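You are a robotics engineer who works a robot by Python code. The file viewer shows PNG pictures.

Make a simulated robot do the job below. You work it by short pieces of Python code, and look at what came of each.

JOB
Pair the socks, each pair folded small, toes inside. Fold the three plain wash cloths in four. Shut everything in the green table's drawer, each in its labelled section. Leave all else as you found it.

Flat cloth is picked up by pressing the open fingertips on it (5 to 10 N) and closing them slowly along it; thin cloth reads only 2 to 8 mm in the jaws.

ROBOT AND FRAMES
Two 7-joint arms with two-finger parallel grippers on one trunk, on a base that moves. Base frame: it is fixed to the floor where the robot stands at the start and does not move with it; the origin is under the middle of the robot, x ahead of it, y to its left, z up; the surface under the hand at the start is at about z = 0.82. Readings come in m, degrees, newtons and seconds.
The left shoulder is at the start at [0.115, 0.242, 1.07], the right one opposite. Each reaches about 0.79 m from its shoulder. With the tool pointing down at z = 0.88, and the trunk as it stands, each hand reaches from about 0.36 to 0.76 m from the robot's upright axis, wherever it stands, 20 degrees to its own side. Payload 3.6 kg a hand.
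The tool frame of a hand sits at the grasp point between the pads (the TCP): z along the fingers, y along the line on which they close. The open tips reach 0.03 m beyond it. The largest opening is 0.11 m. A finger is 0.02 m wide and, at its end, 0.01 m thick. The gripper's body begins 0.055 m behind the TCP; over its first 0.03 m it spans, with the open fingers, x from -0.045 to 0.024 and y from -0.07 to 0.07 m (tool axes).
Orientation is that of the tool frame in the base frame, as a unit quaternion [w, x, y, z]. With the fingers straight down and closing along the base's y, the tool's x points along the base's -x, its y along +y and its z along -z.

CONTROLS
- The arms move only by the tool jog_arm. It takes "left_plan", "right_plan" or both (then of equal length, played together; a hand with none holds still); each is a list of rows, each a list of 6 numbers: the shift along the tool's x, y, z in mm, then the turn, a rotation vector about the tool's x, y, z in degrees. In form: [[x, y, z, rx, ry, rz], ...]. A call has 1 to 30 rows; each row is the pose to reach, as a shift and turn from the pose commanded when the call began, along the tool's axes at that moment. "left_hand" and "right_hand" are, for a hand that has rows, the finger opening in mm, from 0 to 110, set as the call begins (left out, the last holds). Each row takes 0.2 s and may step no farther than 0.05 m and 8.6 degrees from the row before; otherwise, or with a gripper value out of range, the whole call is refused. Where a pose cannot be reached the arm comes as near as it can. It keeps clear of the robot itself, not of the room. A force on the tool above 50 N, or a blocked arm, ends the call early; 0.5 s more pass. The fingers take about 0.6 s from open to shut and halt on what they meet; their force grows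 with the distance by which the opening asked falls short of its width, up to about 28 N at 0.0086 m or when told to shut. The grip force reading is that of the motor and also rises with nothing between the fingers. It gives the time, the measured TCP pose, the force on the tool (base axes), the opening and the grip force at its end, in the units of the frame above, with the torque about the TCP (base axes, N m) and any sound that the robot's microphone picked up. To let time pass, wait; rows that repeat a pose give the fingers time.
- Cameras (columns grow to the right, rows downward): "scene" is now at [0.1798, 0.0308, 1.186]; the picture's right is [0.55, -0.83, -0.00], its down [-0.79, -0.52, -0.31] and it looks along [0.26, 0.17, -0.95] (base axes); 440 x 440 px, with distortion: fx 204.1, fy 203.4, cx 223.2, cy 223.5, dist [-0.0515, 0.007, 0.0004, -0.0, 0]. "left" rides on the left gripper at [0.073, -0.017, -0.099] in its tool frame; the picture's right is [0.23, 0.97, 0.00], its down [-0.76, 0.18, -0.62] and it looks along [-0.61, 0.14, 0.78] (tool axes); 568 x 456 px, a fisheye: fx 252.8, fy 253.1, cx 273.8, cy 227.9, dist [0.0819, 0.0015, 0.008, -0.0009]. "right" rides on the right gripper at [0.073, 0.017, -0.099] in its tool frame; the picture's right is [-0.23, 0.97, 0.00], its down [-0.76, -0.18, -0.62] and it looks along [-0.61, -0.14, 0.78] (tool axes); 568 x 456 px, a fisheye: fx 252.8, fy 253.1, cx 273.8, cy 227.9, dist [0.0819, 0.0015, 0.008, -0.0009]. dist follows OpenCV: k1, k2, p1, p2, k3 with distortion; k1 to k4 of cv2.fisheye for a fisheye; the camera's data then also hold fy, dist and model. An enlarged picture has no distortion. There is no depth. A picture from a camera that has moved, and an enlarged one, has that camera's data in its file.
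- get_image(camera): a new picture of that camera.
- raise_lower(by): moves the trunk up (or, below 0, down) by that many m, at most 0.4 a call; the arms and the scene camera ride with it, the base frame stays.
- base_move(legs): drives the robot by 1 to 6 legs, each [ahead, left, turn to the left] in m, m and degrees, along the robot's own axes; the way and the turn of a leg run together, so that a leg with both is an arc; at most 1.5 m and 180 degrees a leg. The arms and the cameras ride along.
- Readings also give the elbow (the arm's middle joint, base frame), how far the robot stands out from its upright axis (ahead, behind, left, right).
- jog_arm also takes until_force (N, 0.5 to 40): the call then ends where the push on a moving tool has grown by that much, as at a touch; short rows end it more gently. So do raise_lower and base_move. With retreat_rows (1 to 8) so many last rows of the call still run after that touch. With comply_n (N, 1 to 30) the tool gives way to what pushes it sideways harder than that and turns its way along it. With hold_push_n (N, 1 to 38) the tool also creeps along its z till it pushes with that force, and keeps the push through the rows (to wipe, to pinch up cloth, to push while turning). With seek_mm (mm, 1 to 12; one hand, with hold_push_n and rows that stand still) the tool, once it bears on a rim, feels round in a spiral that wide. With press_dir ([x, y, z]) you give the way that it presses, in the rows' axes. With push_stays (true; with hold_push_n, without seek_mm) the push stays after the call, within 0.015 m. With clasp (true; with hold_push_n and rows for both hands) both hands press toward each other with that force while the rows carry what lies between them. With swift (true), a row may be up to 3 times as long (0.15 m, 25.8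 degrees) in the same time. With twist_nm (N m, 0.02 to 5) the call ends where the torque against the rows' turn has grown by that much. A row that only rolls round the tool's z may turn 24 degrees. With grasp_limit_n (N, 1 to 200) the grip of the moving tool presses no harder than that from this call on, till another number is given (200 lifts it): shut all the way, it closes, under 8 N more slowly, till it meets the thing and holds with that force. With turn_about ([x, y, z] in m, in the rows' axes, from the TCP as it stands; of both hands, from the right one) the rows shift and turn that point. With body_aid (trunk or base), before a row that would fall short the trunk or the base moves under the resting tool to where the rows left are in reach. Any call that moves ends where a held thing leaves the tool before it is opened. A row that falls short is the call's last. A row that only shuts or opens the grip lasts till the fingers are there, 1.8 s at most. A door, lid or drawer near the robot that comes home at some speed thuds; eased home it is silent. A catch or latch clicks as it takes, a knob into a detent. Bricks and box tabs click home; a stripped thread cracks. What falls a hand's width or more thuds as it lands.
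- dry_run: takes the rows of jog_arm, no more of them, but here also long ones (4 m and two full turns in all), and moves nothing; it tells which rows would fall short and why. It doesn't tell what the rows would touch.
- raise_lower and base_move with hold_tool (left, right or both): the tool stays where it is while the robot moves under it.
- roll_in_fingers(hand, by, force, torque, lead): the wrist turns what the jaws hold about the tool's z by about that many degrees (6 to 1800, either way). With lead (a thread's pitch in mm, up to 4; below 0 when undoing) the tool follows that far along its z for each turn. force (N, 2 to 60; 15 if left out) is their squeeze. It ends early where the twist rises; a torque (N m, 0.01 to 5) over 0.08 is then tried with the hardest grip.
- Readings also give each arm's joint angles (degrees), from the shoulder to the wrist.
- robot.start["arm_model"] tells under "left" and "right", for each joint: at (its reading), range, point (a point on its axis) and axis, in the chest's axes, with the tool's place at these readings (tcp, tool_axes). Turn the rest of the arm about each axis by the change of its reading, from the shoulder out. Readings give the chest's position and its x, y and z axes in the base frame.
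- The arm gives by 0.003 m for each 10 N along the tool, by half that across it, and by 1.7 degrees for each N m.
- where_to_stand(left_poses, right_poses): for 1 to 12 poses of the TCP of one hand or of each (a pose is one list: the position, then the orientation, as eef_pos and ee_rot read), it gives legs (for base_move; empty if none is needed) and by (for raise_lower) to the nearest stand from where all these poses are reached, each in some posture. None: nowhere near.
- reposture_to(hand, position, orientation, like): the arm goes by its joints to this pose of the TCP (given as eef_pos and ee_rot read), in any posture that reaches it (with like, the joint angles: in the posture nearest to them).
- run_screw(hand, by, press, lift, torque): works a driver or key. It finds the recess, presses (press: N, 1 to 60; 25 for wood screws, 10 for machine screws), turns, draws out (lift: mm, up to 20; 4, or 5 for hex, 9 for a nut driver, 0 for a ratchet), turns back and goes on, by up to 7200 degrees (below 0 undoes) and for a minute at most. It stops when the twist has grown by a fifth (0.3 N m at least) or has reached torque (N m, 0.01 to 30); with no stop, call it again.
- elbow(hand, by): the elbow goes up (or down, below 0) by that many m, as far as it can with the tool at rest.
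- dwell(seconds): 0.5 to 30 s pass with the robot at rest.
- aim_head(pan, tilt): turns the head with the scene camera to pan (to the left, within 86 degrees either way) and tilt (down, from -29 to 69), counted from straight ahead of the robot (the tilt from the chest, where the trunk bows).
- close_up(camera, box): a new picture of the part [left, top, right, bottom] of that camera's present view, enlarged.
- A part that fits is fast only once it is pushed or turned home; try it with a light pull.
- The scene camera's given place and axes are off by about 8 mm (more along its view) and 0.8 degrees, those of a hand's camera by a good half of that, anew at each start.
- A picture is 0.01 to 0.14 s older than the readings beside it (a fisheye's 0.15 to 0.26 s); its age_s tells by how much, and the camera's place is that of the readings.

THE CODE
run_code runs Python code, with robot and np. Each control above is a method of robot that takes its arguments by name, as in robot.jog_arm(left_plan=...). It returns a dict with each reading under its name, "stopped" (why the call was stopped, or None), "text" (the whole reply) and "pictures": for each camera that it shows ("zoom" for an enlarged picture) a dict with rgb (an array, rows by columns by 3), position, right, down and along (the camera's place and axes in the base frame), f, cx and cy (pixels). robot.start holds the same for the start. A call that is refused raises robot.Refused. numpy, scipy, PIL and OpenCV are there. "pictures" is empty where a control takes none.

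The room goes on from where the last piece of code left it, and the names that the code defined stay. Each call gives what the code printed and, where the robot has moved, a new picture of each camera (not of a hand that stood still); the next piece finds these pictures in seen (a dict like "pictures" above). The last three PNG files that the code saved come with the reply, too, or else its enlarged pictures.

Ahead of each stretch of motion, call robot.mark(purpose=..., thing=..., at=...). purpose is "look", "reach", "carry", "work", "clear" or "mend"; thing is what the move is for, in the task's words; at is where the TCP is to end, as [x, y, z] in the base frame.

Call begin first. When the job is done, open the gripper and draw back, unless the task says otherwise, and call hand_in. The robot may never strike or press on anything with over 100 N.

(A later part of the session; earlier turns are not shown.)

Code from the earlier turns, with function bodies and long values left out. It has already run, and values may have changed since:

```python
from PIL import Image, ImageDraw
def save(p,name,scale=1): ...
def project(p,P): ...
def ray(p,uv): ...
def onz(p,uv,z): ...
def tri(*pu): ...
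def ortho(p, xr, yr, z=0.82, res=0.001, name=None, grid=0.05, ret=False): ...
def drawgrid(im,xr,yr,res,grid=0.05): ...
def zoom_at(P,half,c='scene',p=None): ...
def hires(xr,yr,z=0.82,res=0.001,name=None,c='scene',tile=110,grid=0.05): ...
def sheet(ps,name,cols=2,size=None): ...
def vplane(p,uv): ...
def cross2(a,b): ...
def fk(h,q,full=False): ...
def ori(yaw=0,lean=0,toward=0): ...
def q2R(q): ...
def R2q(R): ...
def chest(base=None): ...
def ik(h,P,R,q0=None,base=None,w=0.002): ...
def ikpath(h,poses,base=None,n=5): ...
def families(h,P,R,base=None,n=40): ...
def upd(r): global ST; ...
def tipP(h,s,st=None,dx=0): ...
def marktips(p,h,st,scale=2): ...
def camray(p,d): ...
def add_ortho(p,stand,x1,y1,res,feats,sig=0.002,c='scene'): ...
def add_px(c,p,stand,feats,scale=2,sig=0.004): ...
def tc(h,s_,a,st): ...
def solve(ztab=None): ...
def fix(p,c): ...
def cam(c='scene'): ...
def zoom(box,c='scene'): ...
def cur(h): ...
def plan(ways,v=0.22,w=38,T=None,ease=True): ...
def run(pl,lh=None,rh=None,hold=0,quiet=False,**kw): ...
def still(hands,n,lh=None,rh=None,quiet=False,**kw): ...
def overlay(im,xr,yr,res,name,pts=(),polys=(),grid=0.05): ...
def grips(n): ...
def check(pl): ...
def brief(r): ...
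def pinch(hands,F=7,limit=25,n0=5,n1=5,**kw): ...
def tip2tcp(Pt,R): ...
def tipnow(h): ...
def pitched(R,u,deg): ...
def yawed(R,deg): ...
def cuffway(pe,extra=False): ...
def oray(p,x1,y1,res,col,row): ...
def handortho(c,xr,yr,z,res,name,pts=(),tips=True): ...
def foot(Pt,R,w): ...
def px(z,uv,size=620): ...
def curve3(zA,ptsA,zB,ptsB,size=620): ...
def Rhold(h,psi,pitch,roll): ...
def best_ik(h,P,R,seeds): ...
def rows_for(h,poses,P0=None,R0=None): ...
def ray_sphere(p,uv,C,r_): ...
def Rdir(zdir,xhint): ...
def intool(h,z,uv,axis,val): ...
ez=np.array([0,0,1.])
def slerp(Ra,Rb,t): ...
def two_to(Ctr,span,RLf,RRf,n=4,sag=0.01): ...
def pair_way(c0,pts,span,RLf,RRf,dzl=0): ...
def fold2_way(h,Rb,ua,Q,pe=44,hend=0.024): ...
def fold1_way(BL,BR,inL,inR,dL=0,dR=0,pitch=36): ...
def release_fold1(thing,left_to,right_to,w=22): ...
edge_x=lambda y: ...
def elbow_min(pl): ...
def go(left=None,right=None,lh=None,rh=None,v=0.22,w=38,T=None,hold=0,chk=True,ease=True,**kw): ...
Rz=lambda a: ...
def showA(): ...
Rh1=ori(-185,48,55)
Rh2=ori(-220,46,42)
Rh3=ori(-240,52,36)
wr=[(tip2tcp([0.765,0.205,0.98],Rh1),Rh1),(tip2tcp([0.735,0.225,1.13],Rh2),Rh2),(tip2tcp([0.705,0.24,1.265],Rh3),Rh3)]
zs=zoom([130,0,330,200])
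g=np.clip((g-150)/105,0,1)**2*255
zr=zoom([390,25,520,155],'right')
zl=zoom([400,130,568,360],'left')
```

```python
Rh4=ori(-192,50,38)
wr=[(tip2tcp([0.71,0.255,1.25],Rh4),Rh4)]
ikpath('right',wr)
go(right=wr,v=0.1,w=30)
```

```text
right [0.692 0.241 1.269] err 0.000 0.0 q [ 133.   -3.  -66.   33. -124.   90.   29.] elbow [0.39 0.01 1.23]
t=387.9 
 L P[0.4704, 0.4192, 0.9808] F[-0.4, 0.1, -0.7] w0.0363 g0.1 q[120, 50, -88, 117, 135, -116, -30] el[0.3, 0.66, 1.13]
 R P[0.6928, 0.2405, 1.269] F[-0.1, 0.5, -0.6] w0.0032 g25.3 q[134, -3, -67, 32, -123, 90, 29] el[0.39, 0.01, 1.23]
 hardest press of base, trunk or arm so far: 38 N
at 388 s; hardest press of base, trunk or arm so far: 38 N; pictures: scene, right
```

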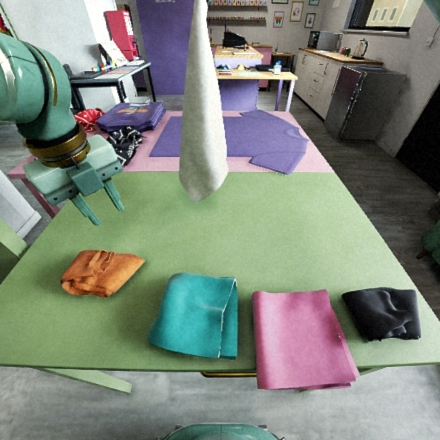

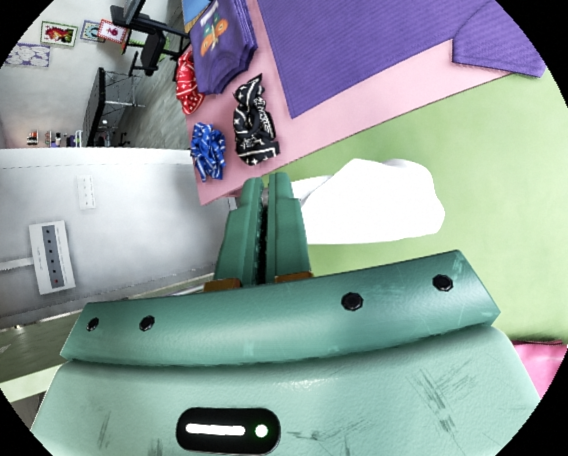

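```python
zs=zoom([130,0,330,200]);Image.fromarray(zs['rgb'].astype(np.uint8)).resize((880,880)).save('c.png')
zl=zoom([400,130,568,360],'left');Image.fromarray(zl['rgb'].astype(np.uint8)).resize((880,880)).save('a.png')
Image.fromarray(cam('right')['rgb'].astype(np.uint8)).resize((1136,912)).save('b.png')
```

```text
at 392 s; hardest press of base, trunk or arm so far: 38 N; pictures: c.png, a.png, b.png
```

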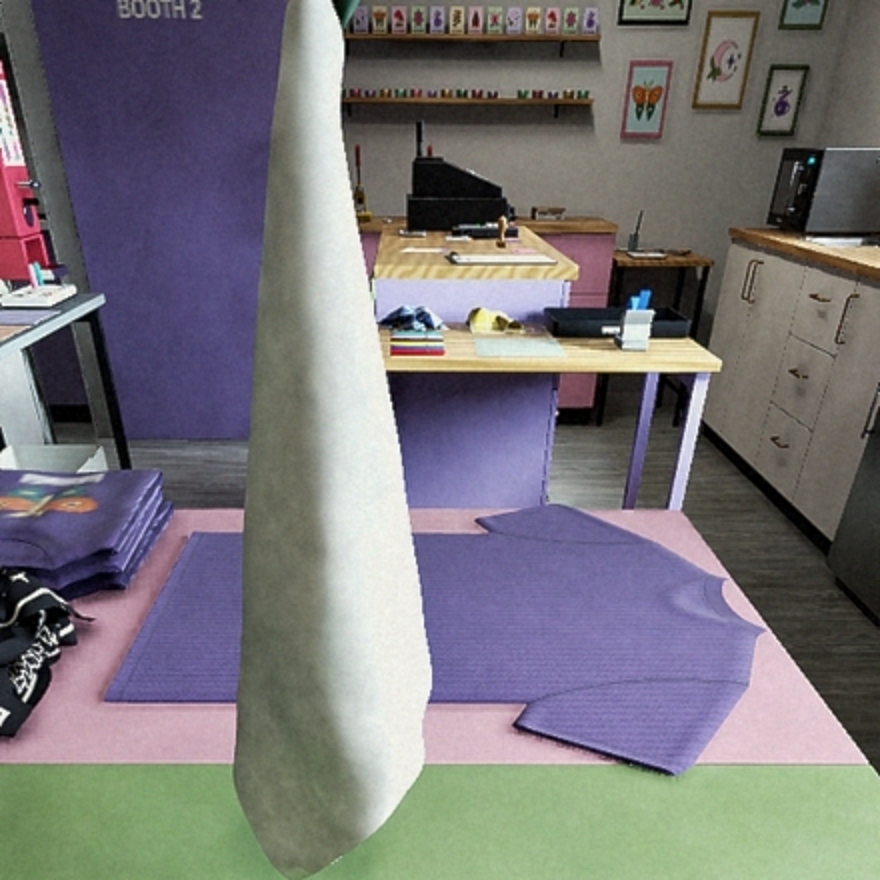

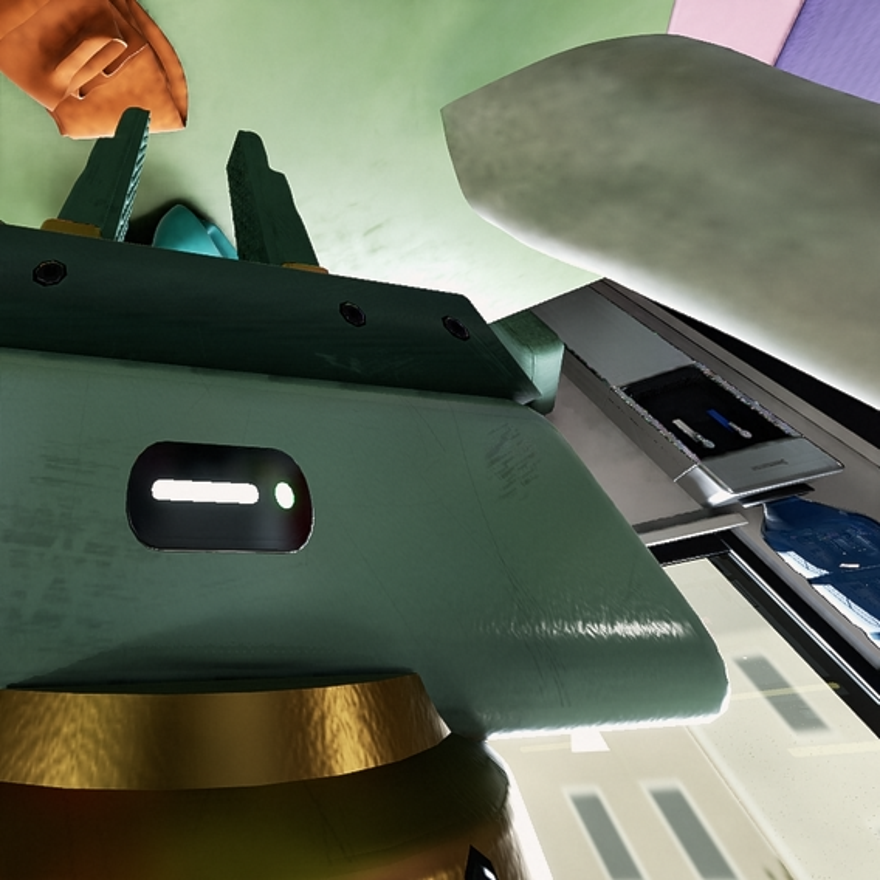

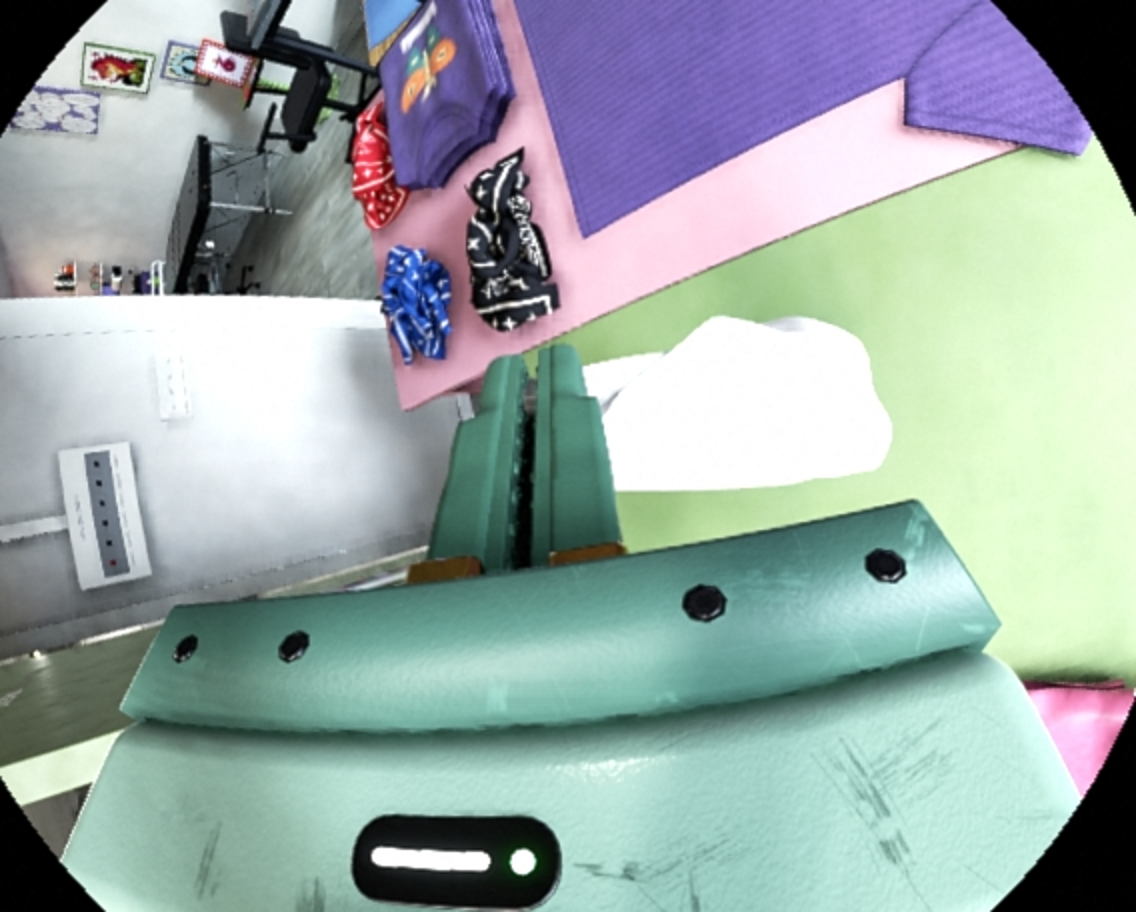

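```python
u=np.array([np.cos(np.radians(241)),np.sin(np.radians(241)),0]);S=np.array([0.758,0.288,0])
spec=[(0,1.24,-150,60,36),(0.03,1.215,-148,58,36),(0.09,1.17,-152,52,34),(0.20,1.07,-180,44,30),(0.32,0.96,-222,38,22),(0.415,0.885,-252,36,16)]
wr=[]
for s,z_,yw,ln,tw in spec:
    R=ori(yw,ln,tw);wr.append((tip2tcp(S+u*s+ez*z_,R),R))
ikpath('right',wr);print(check(plan({'right':wr})))
```

```text
right [0.737 0.273 1.255] err 0.000 0.0 q [ 131.  -11.  -65.   20. -120.   70.  -13.] elbow [0.39 0.05 1.21]
right [0.723 0.247 1.231] err 0.000 0.0 q [ 126.    3.  -69.   46. -124.   74.   -2.] elbow [ 0.41 -0.02  1.19]
right [0.695 0.196 1.188] err 0.000 0.0 q [ 123.   16.  -72.   67. -127.   82.    7.] elbow [ 0.42 -0.09  1.17]
right [0.643 0.103 1.092] err 0.000 0.0 q [ 113.   36.  -72.   96. -133.   90.   39.] elbow [ 0.4  -0.2   1.12]
right [0.586 0.001 0.984] err 0.000 0.0 q [  97.   56.  -68.  118. -140.   93.   79.] elbow [ 0.34 -0.28  1.05]
right [ 0.54  -0.08   0.909] err 0.000 0.0 q [  81.   73.  -64.  128. -142.   82.  109.] elbow [ 0.25 -0.34  1.03]
right hand would fall short: row 2, 3, 4, 5 (row 2: the arm is stretched; short by 0.014 m and 5.0 degrees; another posture of the arm reaches the last pose; with body_aid the robot looks for a place from which the rows are in reach)
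False
at 392 s; hardest press of base, trunk or arm so far: 38 N; pictures: scene
```

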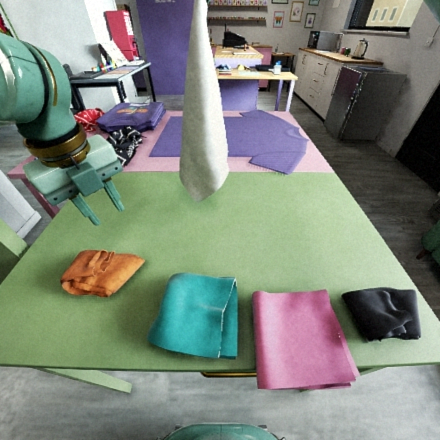

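```python
S=np.array([0.752,0.28,0])
spec=[(0,1.24,-150,65,34),(0.03,1.215,-148,61,34),(0.09,1.17,-152,54,33),(0.20,1.07,-180,44,30),(0.32,0.96,-222,38,22),(0.413,0.885,-252,36,16)]
R=ori(-174,59,36)
wr=[(tip2tcp([0.722,0.262,1.246],R),R)]
for s,z_,yw,ln,tw in spec:
    R=ori(yw,ln,tw);wr.append((tip2tcp(S+u*s+ez*z_,R),R))
robot.mark(purpose='work',thing='white wash cloth, lay it open',at=list(wr[-1][0]))
go(right=wr,v=0.16,w=34)
```

```text
t=397.4 
 L P[0.4703, 0.4191, 0.9808] F[-0.4, 0.0, -0.3] w0.0363 g0.1 q[120, 50, -88, 117, 135, -116, -30] el[0.3, 0.66, 1.13]
 R P[0.534, -0.0852, 0.9083] F[0.2, 0.7, 0.0] w0.0029 g25.1 q[79, 74, -62, 130, -142, 82, 109] el[0.24, -0.34, 1.03]
 hardest press of base, trunk or arm so far: 38 N
at 398 s; hardest press of base, trunk or arm so far: 38 N; pictures: scene, right
```

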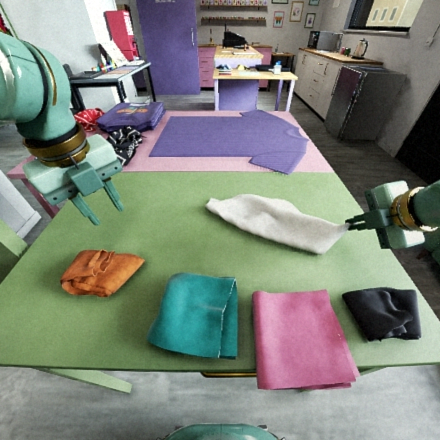

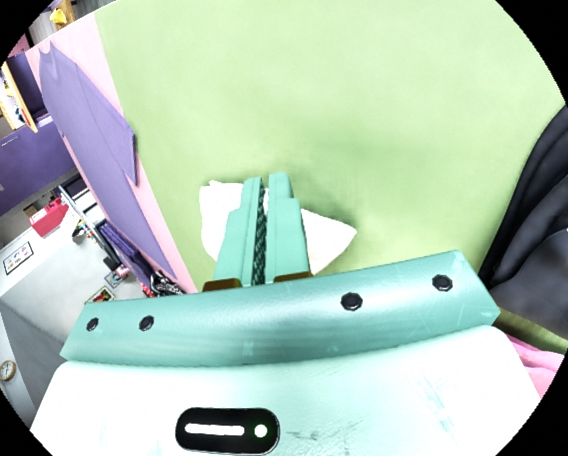

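```python
xr,yr=(0.38,0.92),(-0.2,0.42)
im=hires(xr,yr,0.822,0.0007)
overlay(im,xr,yr,0.0007,'a.png',pts=[tipnow('right')[:2]])
zs=zoom([150,130,370,350]);Image.fromarray(zs['rgb'].astype(np.uint8)).resize((880,880)).save('c.png')
```

```text
at 398 s; hardest press of base, trunk or arm so far: 38 N; pictures: a.png, c.png
```

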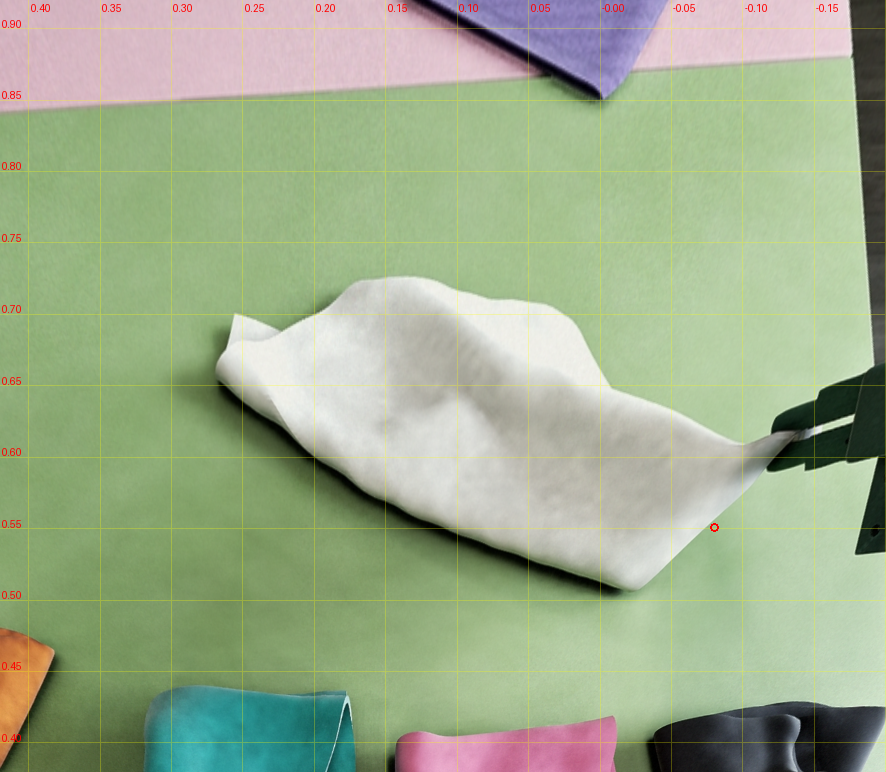

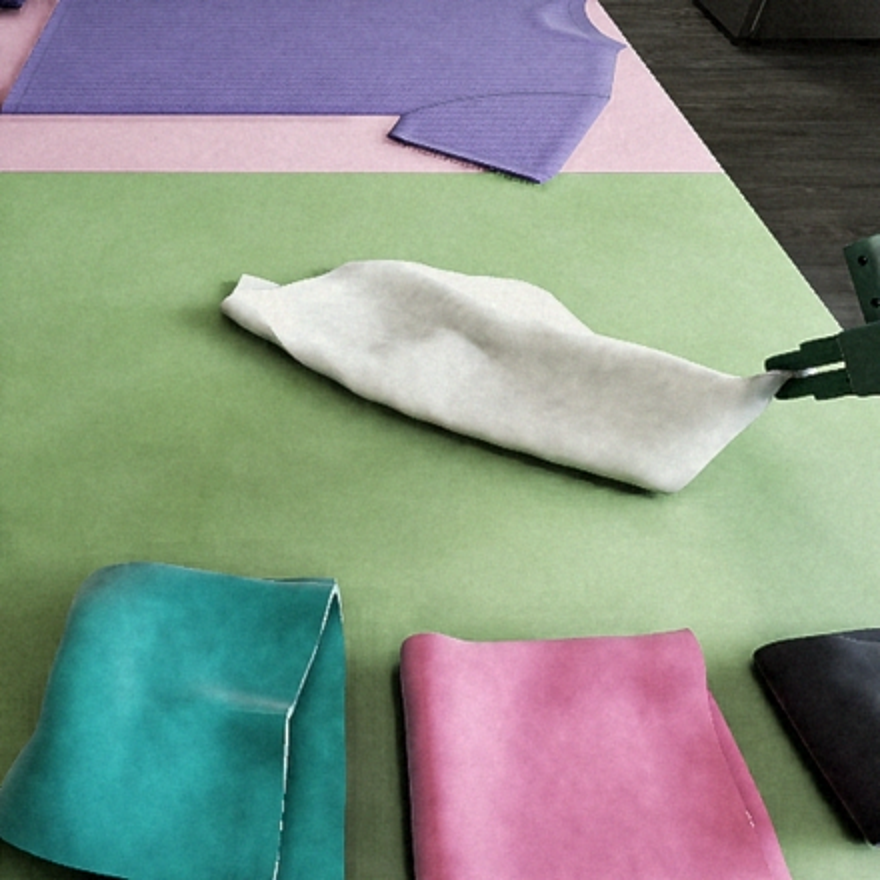

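```python
zl=zoom_at([0.64,0.16,0.83],80,'left');g=zl['rgb'].astype(float);g=np.clip((g-40)/215,0,1)**1.5*255
Image.fromarray(g.astype(np.uint8)).resize((880,880)).save('a.png')
zs=zoom_at([0.66,0.18,0.83],36);g=zs['rgb'].astype(float);g=np.clip((g-60)/170,0,1)**1.5*255;Image.fromarray(g.astype(np.uint8)).resize((880,880)).save('c.png')
zr=zoom([180,130,380,330],'right');g=zr['rgb'].astype(float);g=np.clip((g-120)/135,0,1)**2*255;Image.fromarray(g.astype(np.uint8)).resize((880,880)).save('b.png')
```

```text
at 398 s; hardest press of base, trunk or arm so far: 38 N; pictures: a.png, c.png, b.png
```

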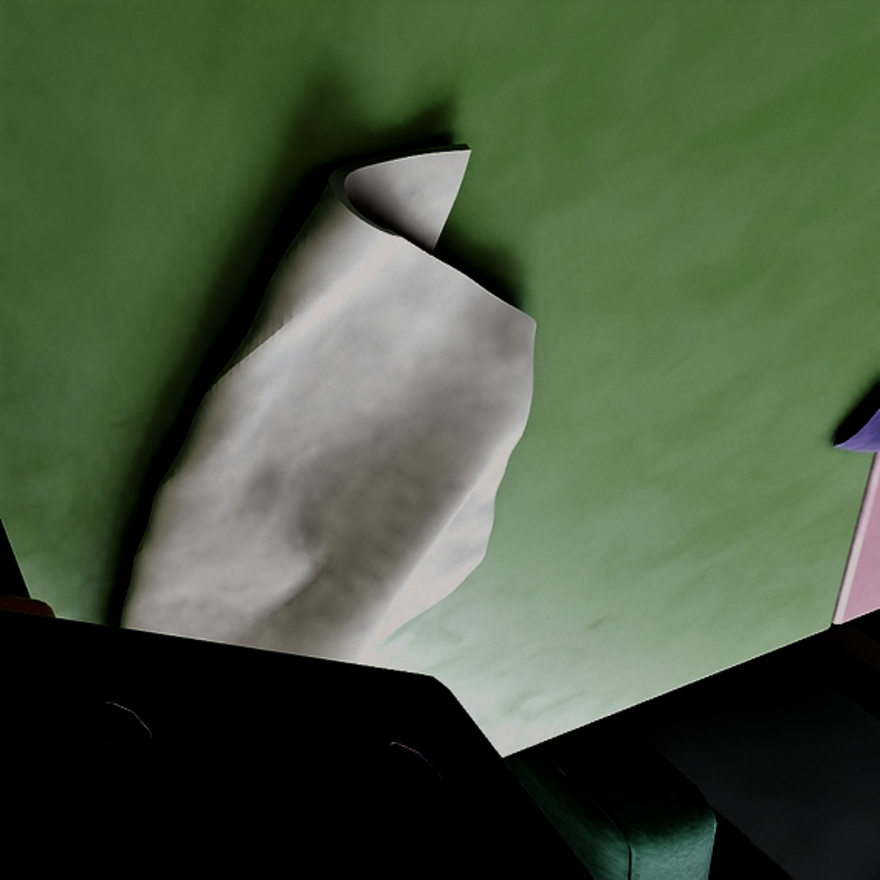

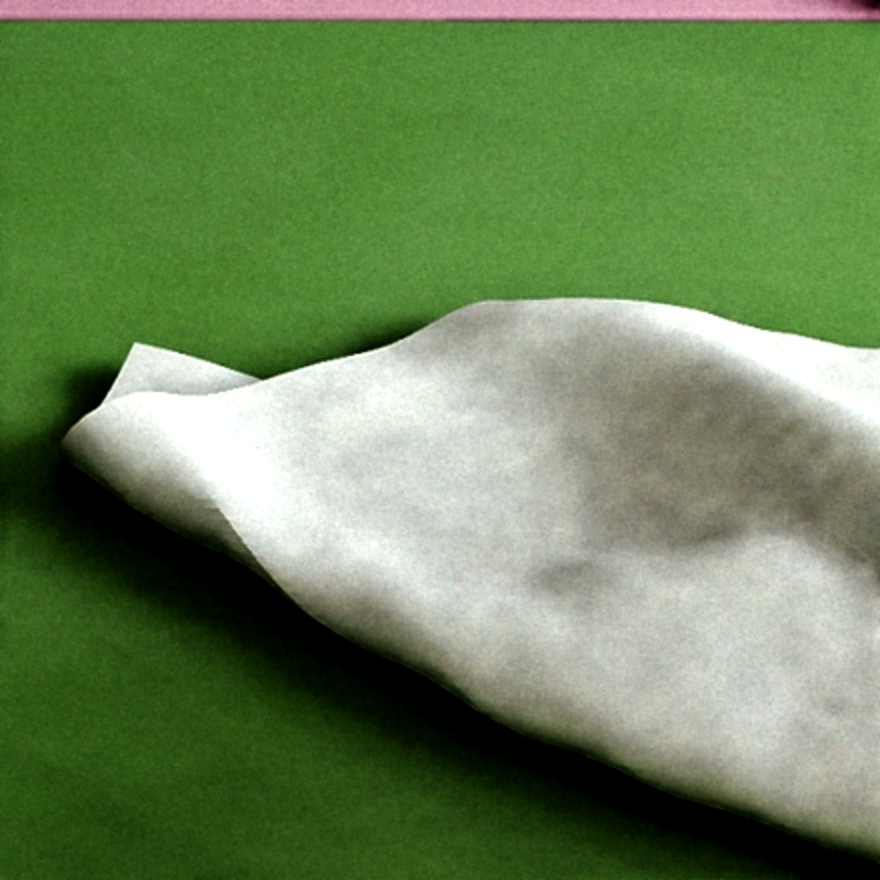

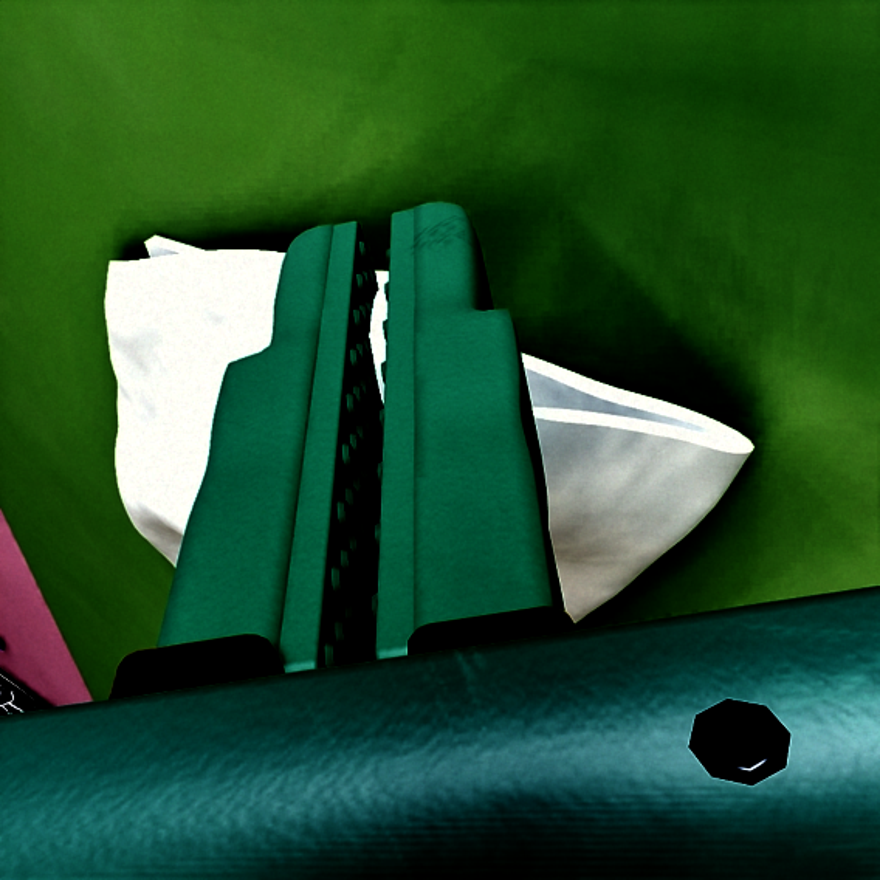

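```python
R1_=ori(-230,42,14);R2_=ori(-200,54,12);R3_=ori(-178,62,12)
wr=[(tip2tcp([0.62,-0.02,1.02],R1_),R1_),(tip2tcp([0.72,0.05,1.18],R2_),R2_),(tip2tcp([0.795,0.09,1.265],R3_),R3_)]
ikpath('right',wr)
robot.mark(purpose='mend',thing='white wash cloth, lift it again',at=list(wr[-1][0]))
go(right=wr,v=0.2)
```

```text
right [ 0.601 -0.025  1.042] err 0.000 0.0 q [ 103.   56.  -65.  115. -143.   99.   80.] elbow [ 0.34 -0.28  1.07]
right [0.696 0.045 1.198] err 0.000 0.0 q [ 123.   33.  -71.   82. -143.   94.   44.] elbow [ 0.39 -0.18  1.16]
right [0.769 0.084 1.279] err 0.000 0.0 q [ 130.   14.  -71.   46. -138.   80.   13.] elbow [ 0.4  -0.08  1.21]
t=400.8 
 L P[0.4705, 0.4192, 0.9807] F[-0.3, -0.2, -0.3] w0.0363 g0.1 q[120, 50, -88, 117, 135, -116, -30] el[0.3, 0.66, 1.13]
 R P[0.7679, 0.0856, 1.2805] F[0.0, 1.1, 0.0] w0.0029 g24.6 q[130, 14, -71, 47, -139, 80, 13] el[0.4, -0.08, 1.21]
 hardest press of base, trunk or arm so far: 38 N
at 401 s; hardest press of base, trunk or arm so far: 38 N; pictures: scene, right
```

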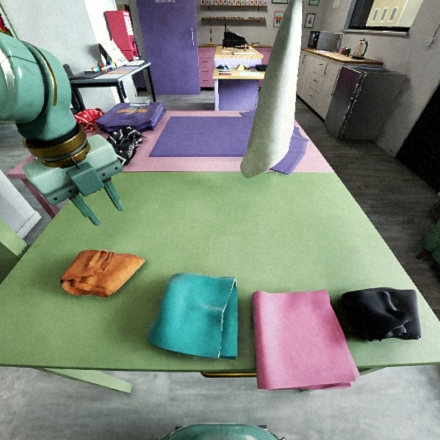

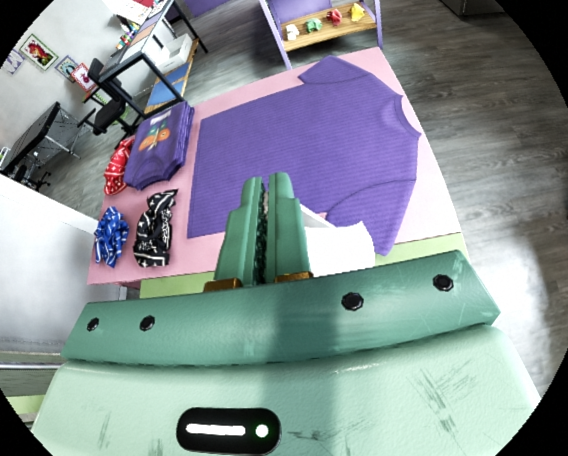

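```python
zs=zoom([150,0,350,200]);g=zs['rgb'].astype(float);g=np.clip((g-20)/225,0,1)**1.3*255;Image.fromarray(g.astype(np.uint8)).resize((880,880)).save('c.png')
zl=zoom([400,170,568,360],'left');Image.fromarray(zl['rgb'].astype(np.uint8)).resize((880,880)).save('a.png')
Image.fromarray(cam('right')['rgb'].astype(np.uint8)).resize((1136,912)).save('b.png')
```

```text
at 404 s; hardest press of base, trunk or arm so far: 38 N; pictures: c.png, a.png, b.png
```

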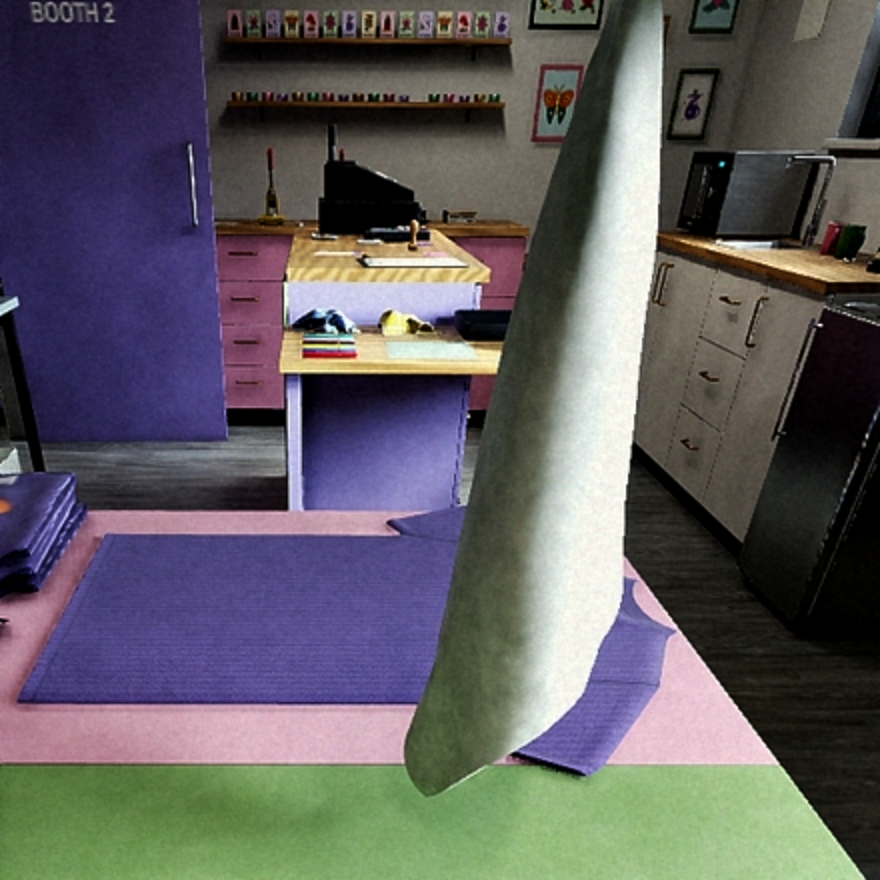

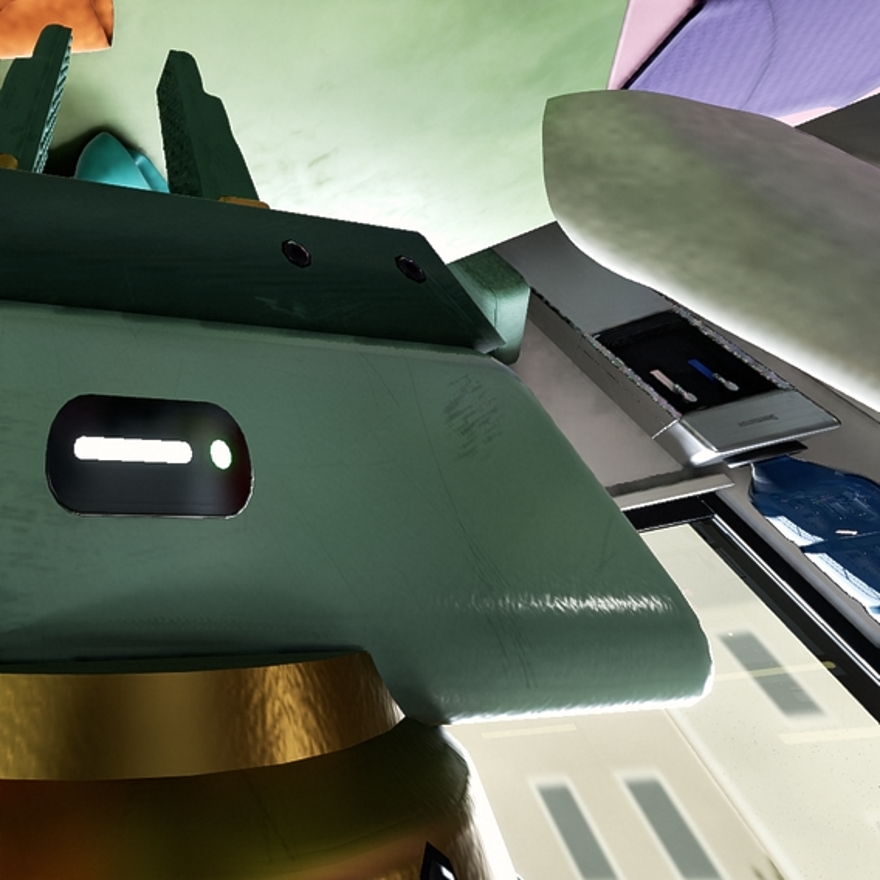

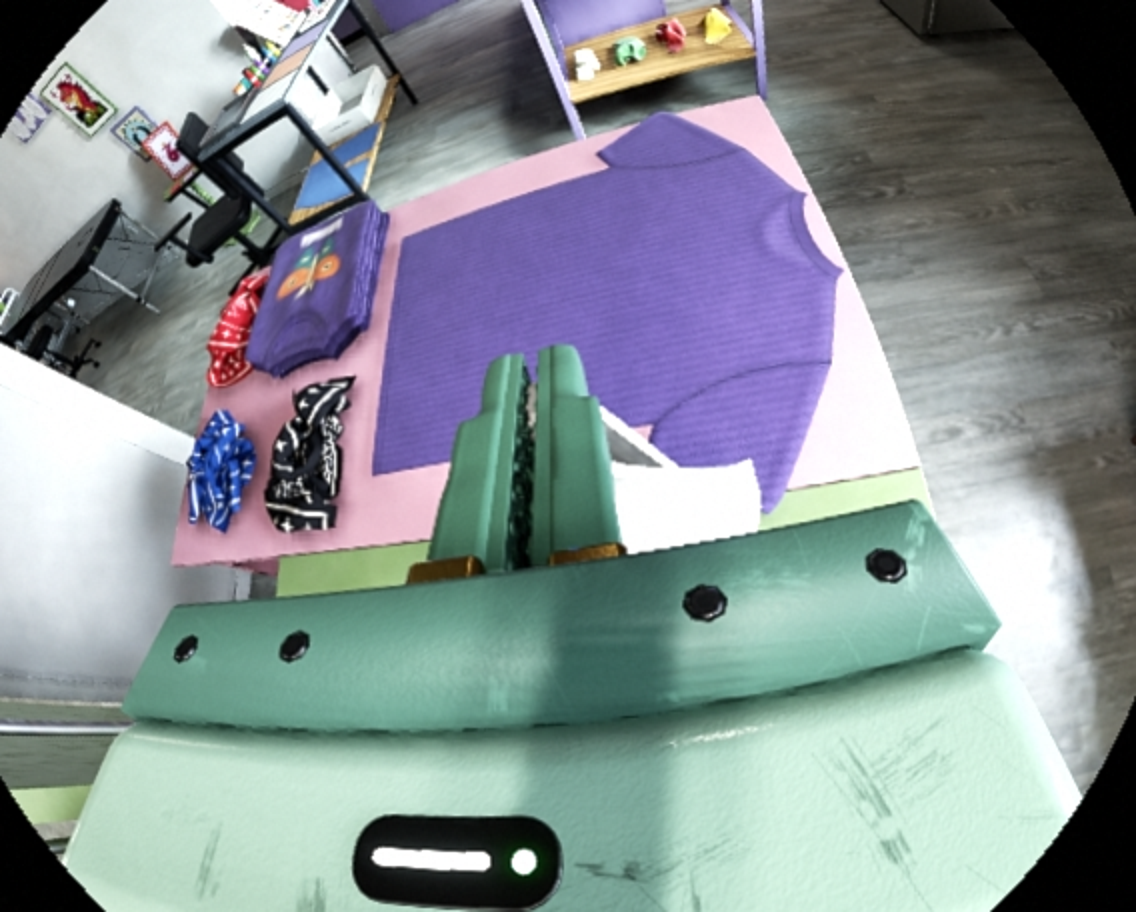

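```python
zs=zoom_at([0.76,0.11,0.92],40);zl=zoom_at([0.76,0.11,0.92],45,'left')
g=zs['rgb'].astype(float);g=np.clip((g-20)/225,0,1)**1.3*255;Image.fromarray(g.astype(np.uint8)).resize((880,880)).save('c.png')
Image.fromarray(zl['rgb'].astype(np.uint8)).resize((880,880)).save('a.png')
print(tipnow('right'))
```

```text
[0.7939 0.0911 1.2666]
at 406 s; hardest press of base, trunk or arm so far: 38 N; pictures: c.png, a.png
```

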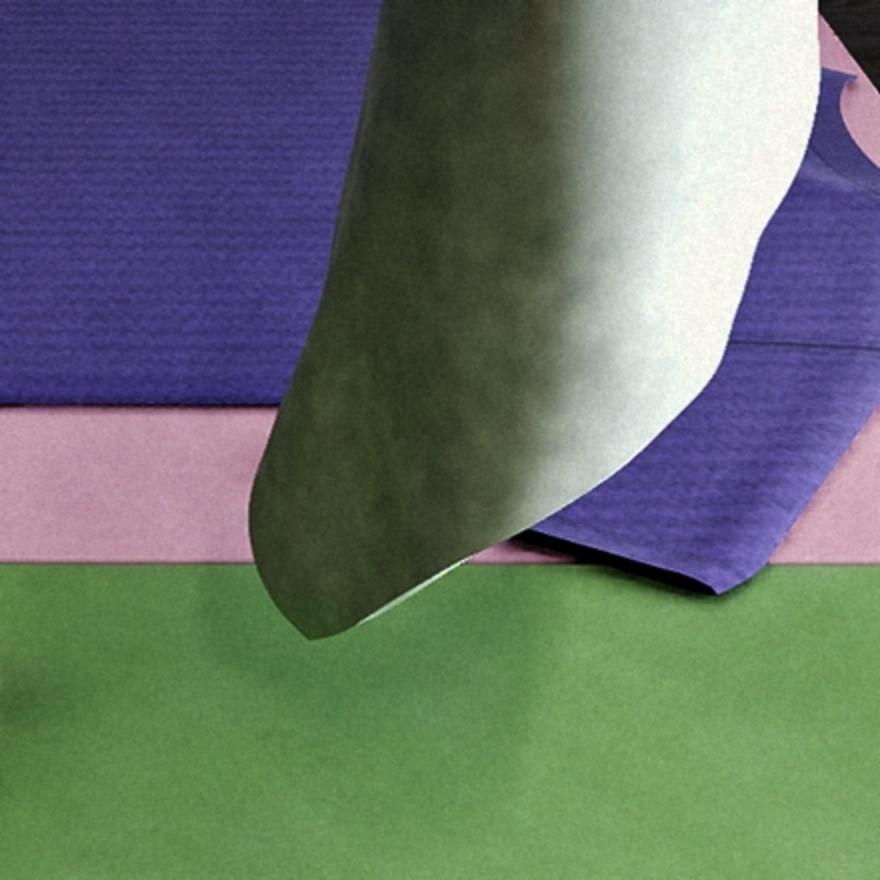

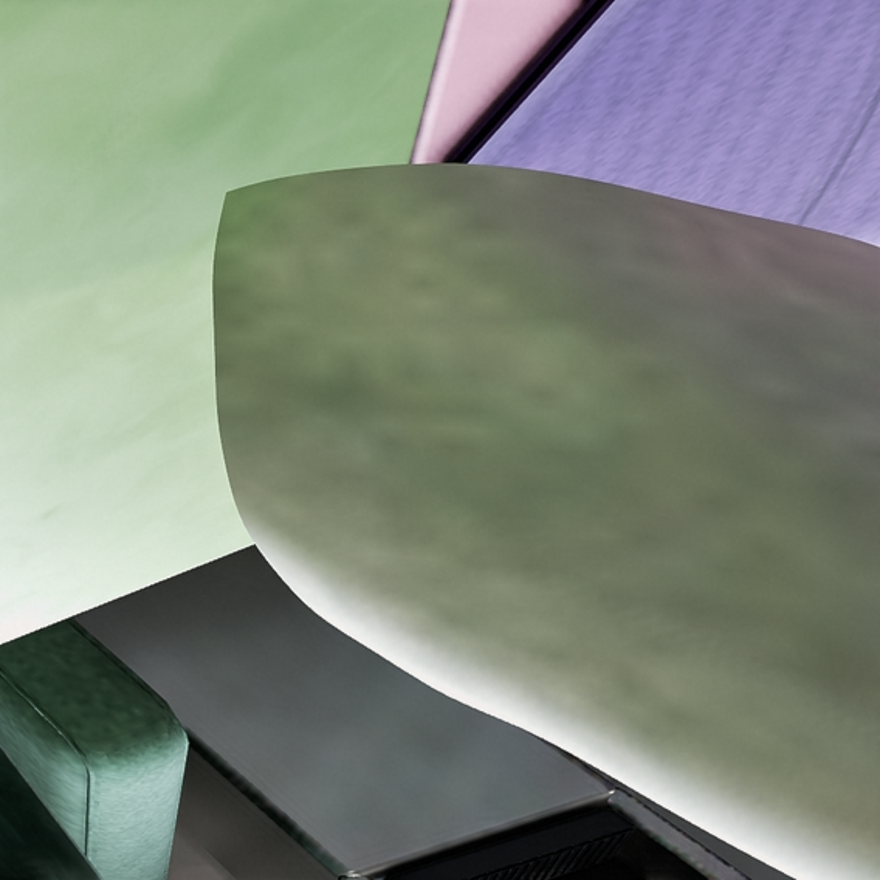

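```python
X,e=tri((zs,px(zs,(310,639),880)),(zl,px(zl,(227,192),880)));print(np.round(X,3),e, X-tipnow('right'))
curve3(zs,[(360,624),(450,573),(540,520),(630,460)],zl,[(227,192),(213,280),(216,410),(232,495),(256,545),(310,610)],880)
curve3(zs,[(280,605),(255,555)],zl,[(227,192),(300,175),(410,163),(500,165),(600,180)],880)
```

```text
[0.768 0.137 0.85 ] [0.0022318356698541996, 0.002232485426793469] [-0.0262  0.0455 -0.417 ]
(360, 624) [0.7335 0.1266 0.8797] 0.0001
(450, 573) [0.7099 0.1085 0.9106] 0.0001
(540, 520) [0.7064 0.0892 0.9287] 0.0001
(630, 460) [0.7152 0.0682 0.937 ] 0.0033
(280, 605) [0.7757 0.1455 0.8582] 0.0001
(255, 555) [0.7818 0.1538 0.8709] 0.0
at 406 s; hardest press of base, trunk or arm so far: 38 N; pictures: none, as the robot has not moved
```

```python
R3_=ori(-98,60,18)
wr=[(tip2tcp([0.80,0.12,1.262],R3_),R3_)]
ikpath('right',wr)
go(right=wr,v=0.1,w=38)
```

```text
right [0.775 0.112 1.277] err 0.000 0.0 q [ 133.    8.  -76.   34. -124.   75.  -70.] elbow [ 0.4  -0.05  1.22]
t=409.2 
 L P[0.4704, 0.4192, 0.9808] F[-0.3, -0.2, 0.2] w0.0363 g0.1 q[120, 50, -88, 117, 135, -116, -30] el[0.3, 0.66, 1.13]
 R P[0.7752, 0.1114, 1.2764] F[-0.2, 0.9, -0.5] w0.0029 g24.5 q[133, 8, -78, 34, -122, 75, -71] el[0.4, -0.05, 1.22]
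 hardest press of base, trunk or arm so far: 38 N
at 409 s; hardest press of base, trunk or arm so far: 38 N; pictures: scene, right
```

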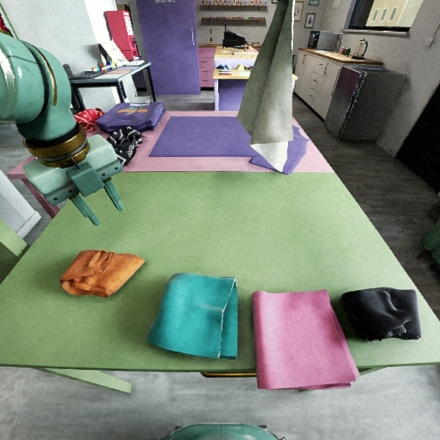

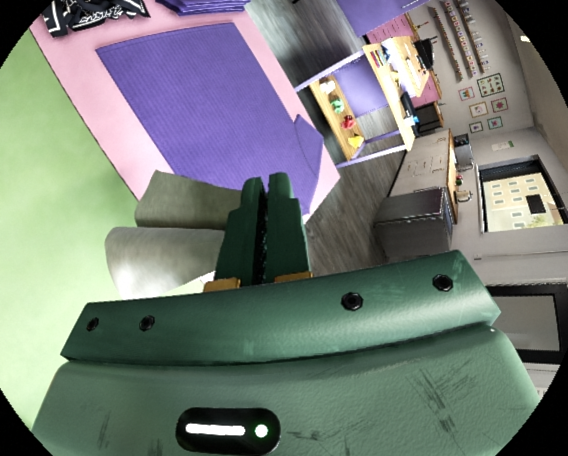

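```python
import time;time.sleep(1.5)
zs=zoom_at([0.76,0.11,0.92],40);zl=zoom_at([0.76,0.11,0.92],45,'left')
g=zs['rgb'].astype(float);g=np.clip((g-20)/225,0,1)**1.3*255;Image.fromarray(g.astype(np.uint8)).resize((880,880)).save('c.png')
Image.fromarray(zl['rgb'].astype(np.uint8)).resize((880,880)).save('a.png')
Image.fromarray(cam('right')['rgb'].astype(np.uint8)).resize((1136,912)).save('b.png')
print(tipnow('right'))
```

```text
[0.7998 0.1195 1.2612]
at 414 s; hardest press of base, trunk or arm so far: 38 N; pictures: c.png, a.png, b.png
```

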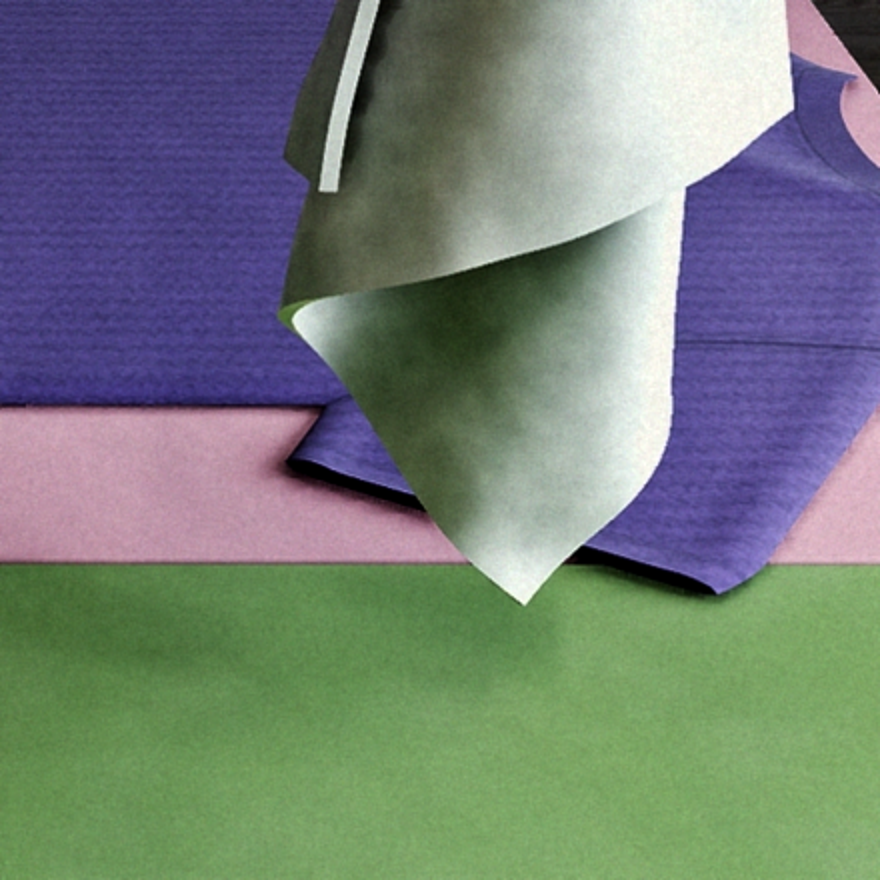

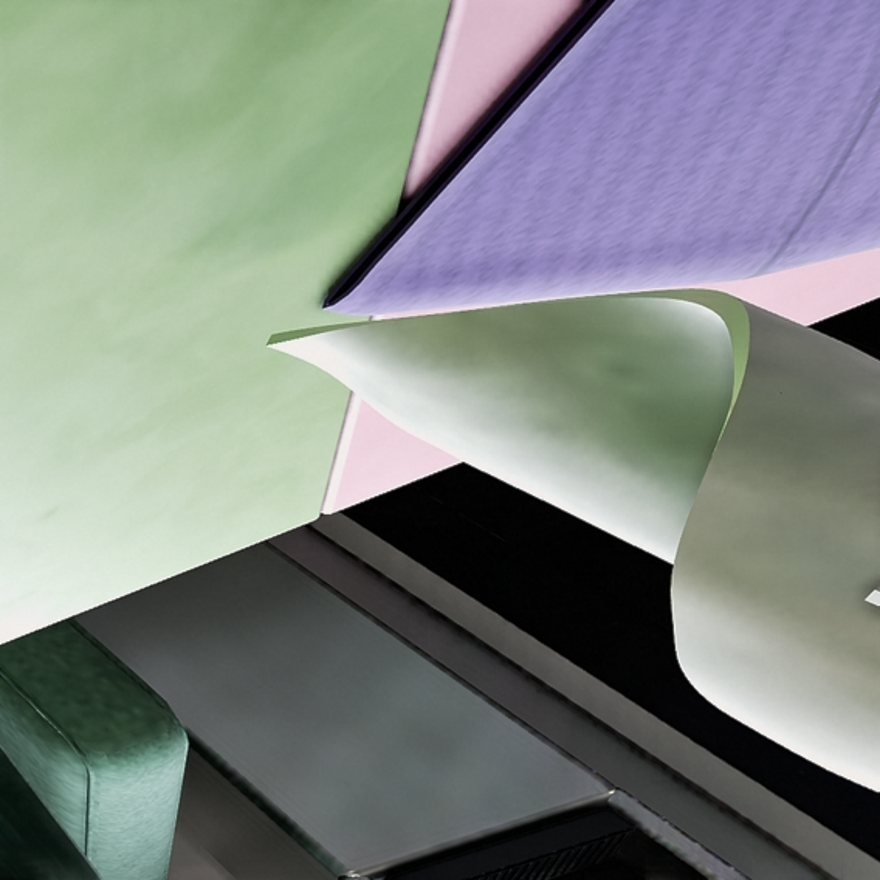

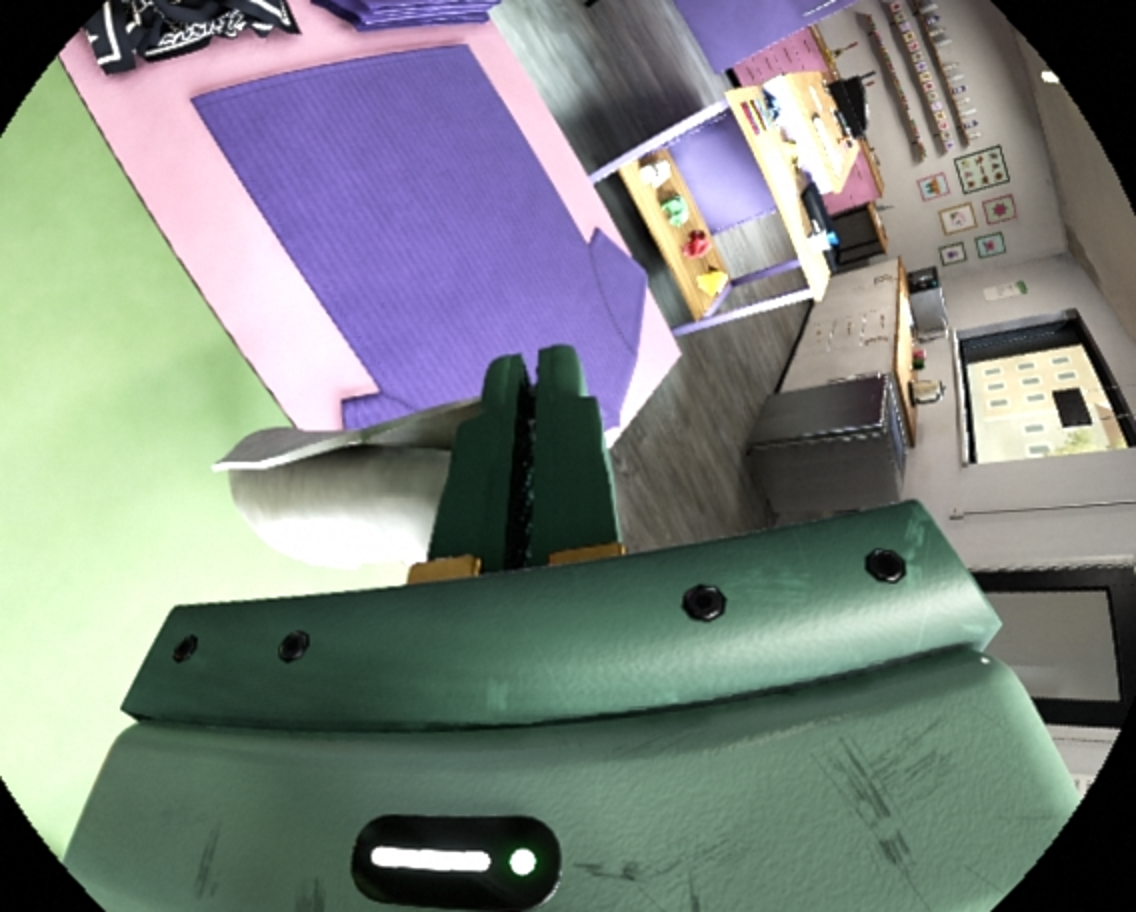

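```python
Bc=[0.755,0.16,1.02]
zs=zoom_at(Bc,55);zl=zoom([440,220,568,380],'left');zr=zoom([80,150,260,330],'right')
g=zs['rgb'].astype(float);g=np.clip((g-10)/235,0,1)**1.0*255;Image.fromarray(g.astype(np.uint8)).resize((880,880)).save('c.png')
Image.fromarray(zl['rgb'].astype(np.uint8)).resize((880,880)).save('a.png')
Image.fromarray(zr['rgb'].astype(np.uint8)).resize((880,880)).save('b.png')
```

```text
at 417 s; hardest press of base, trunk or arm so far: 38 N; pictures: c.png, a.png, b.png
```

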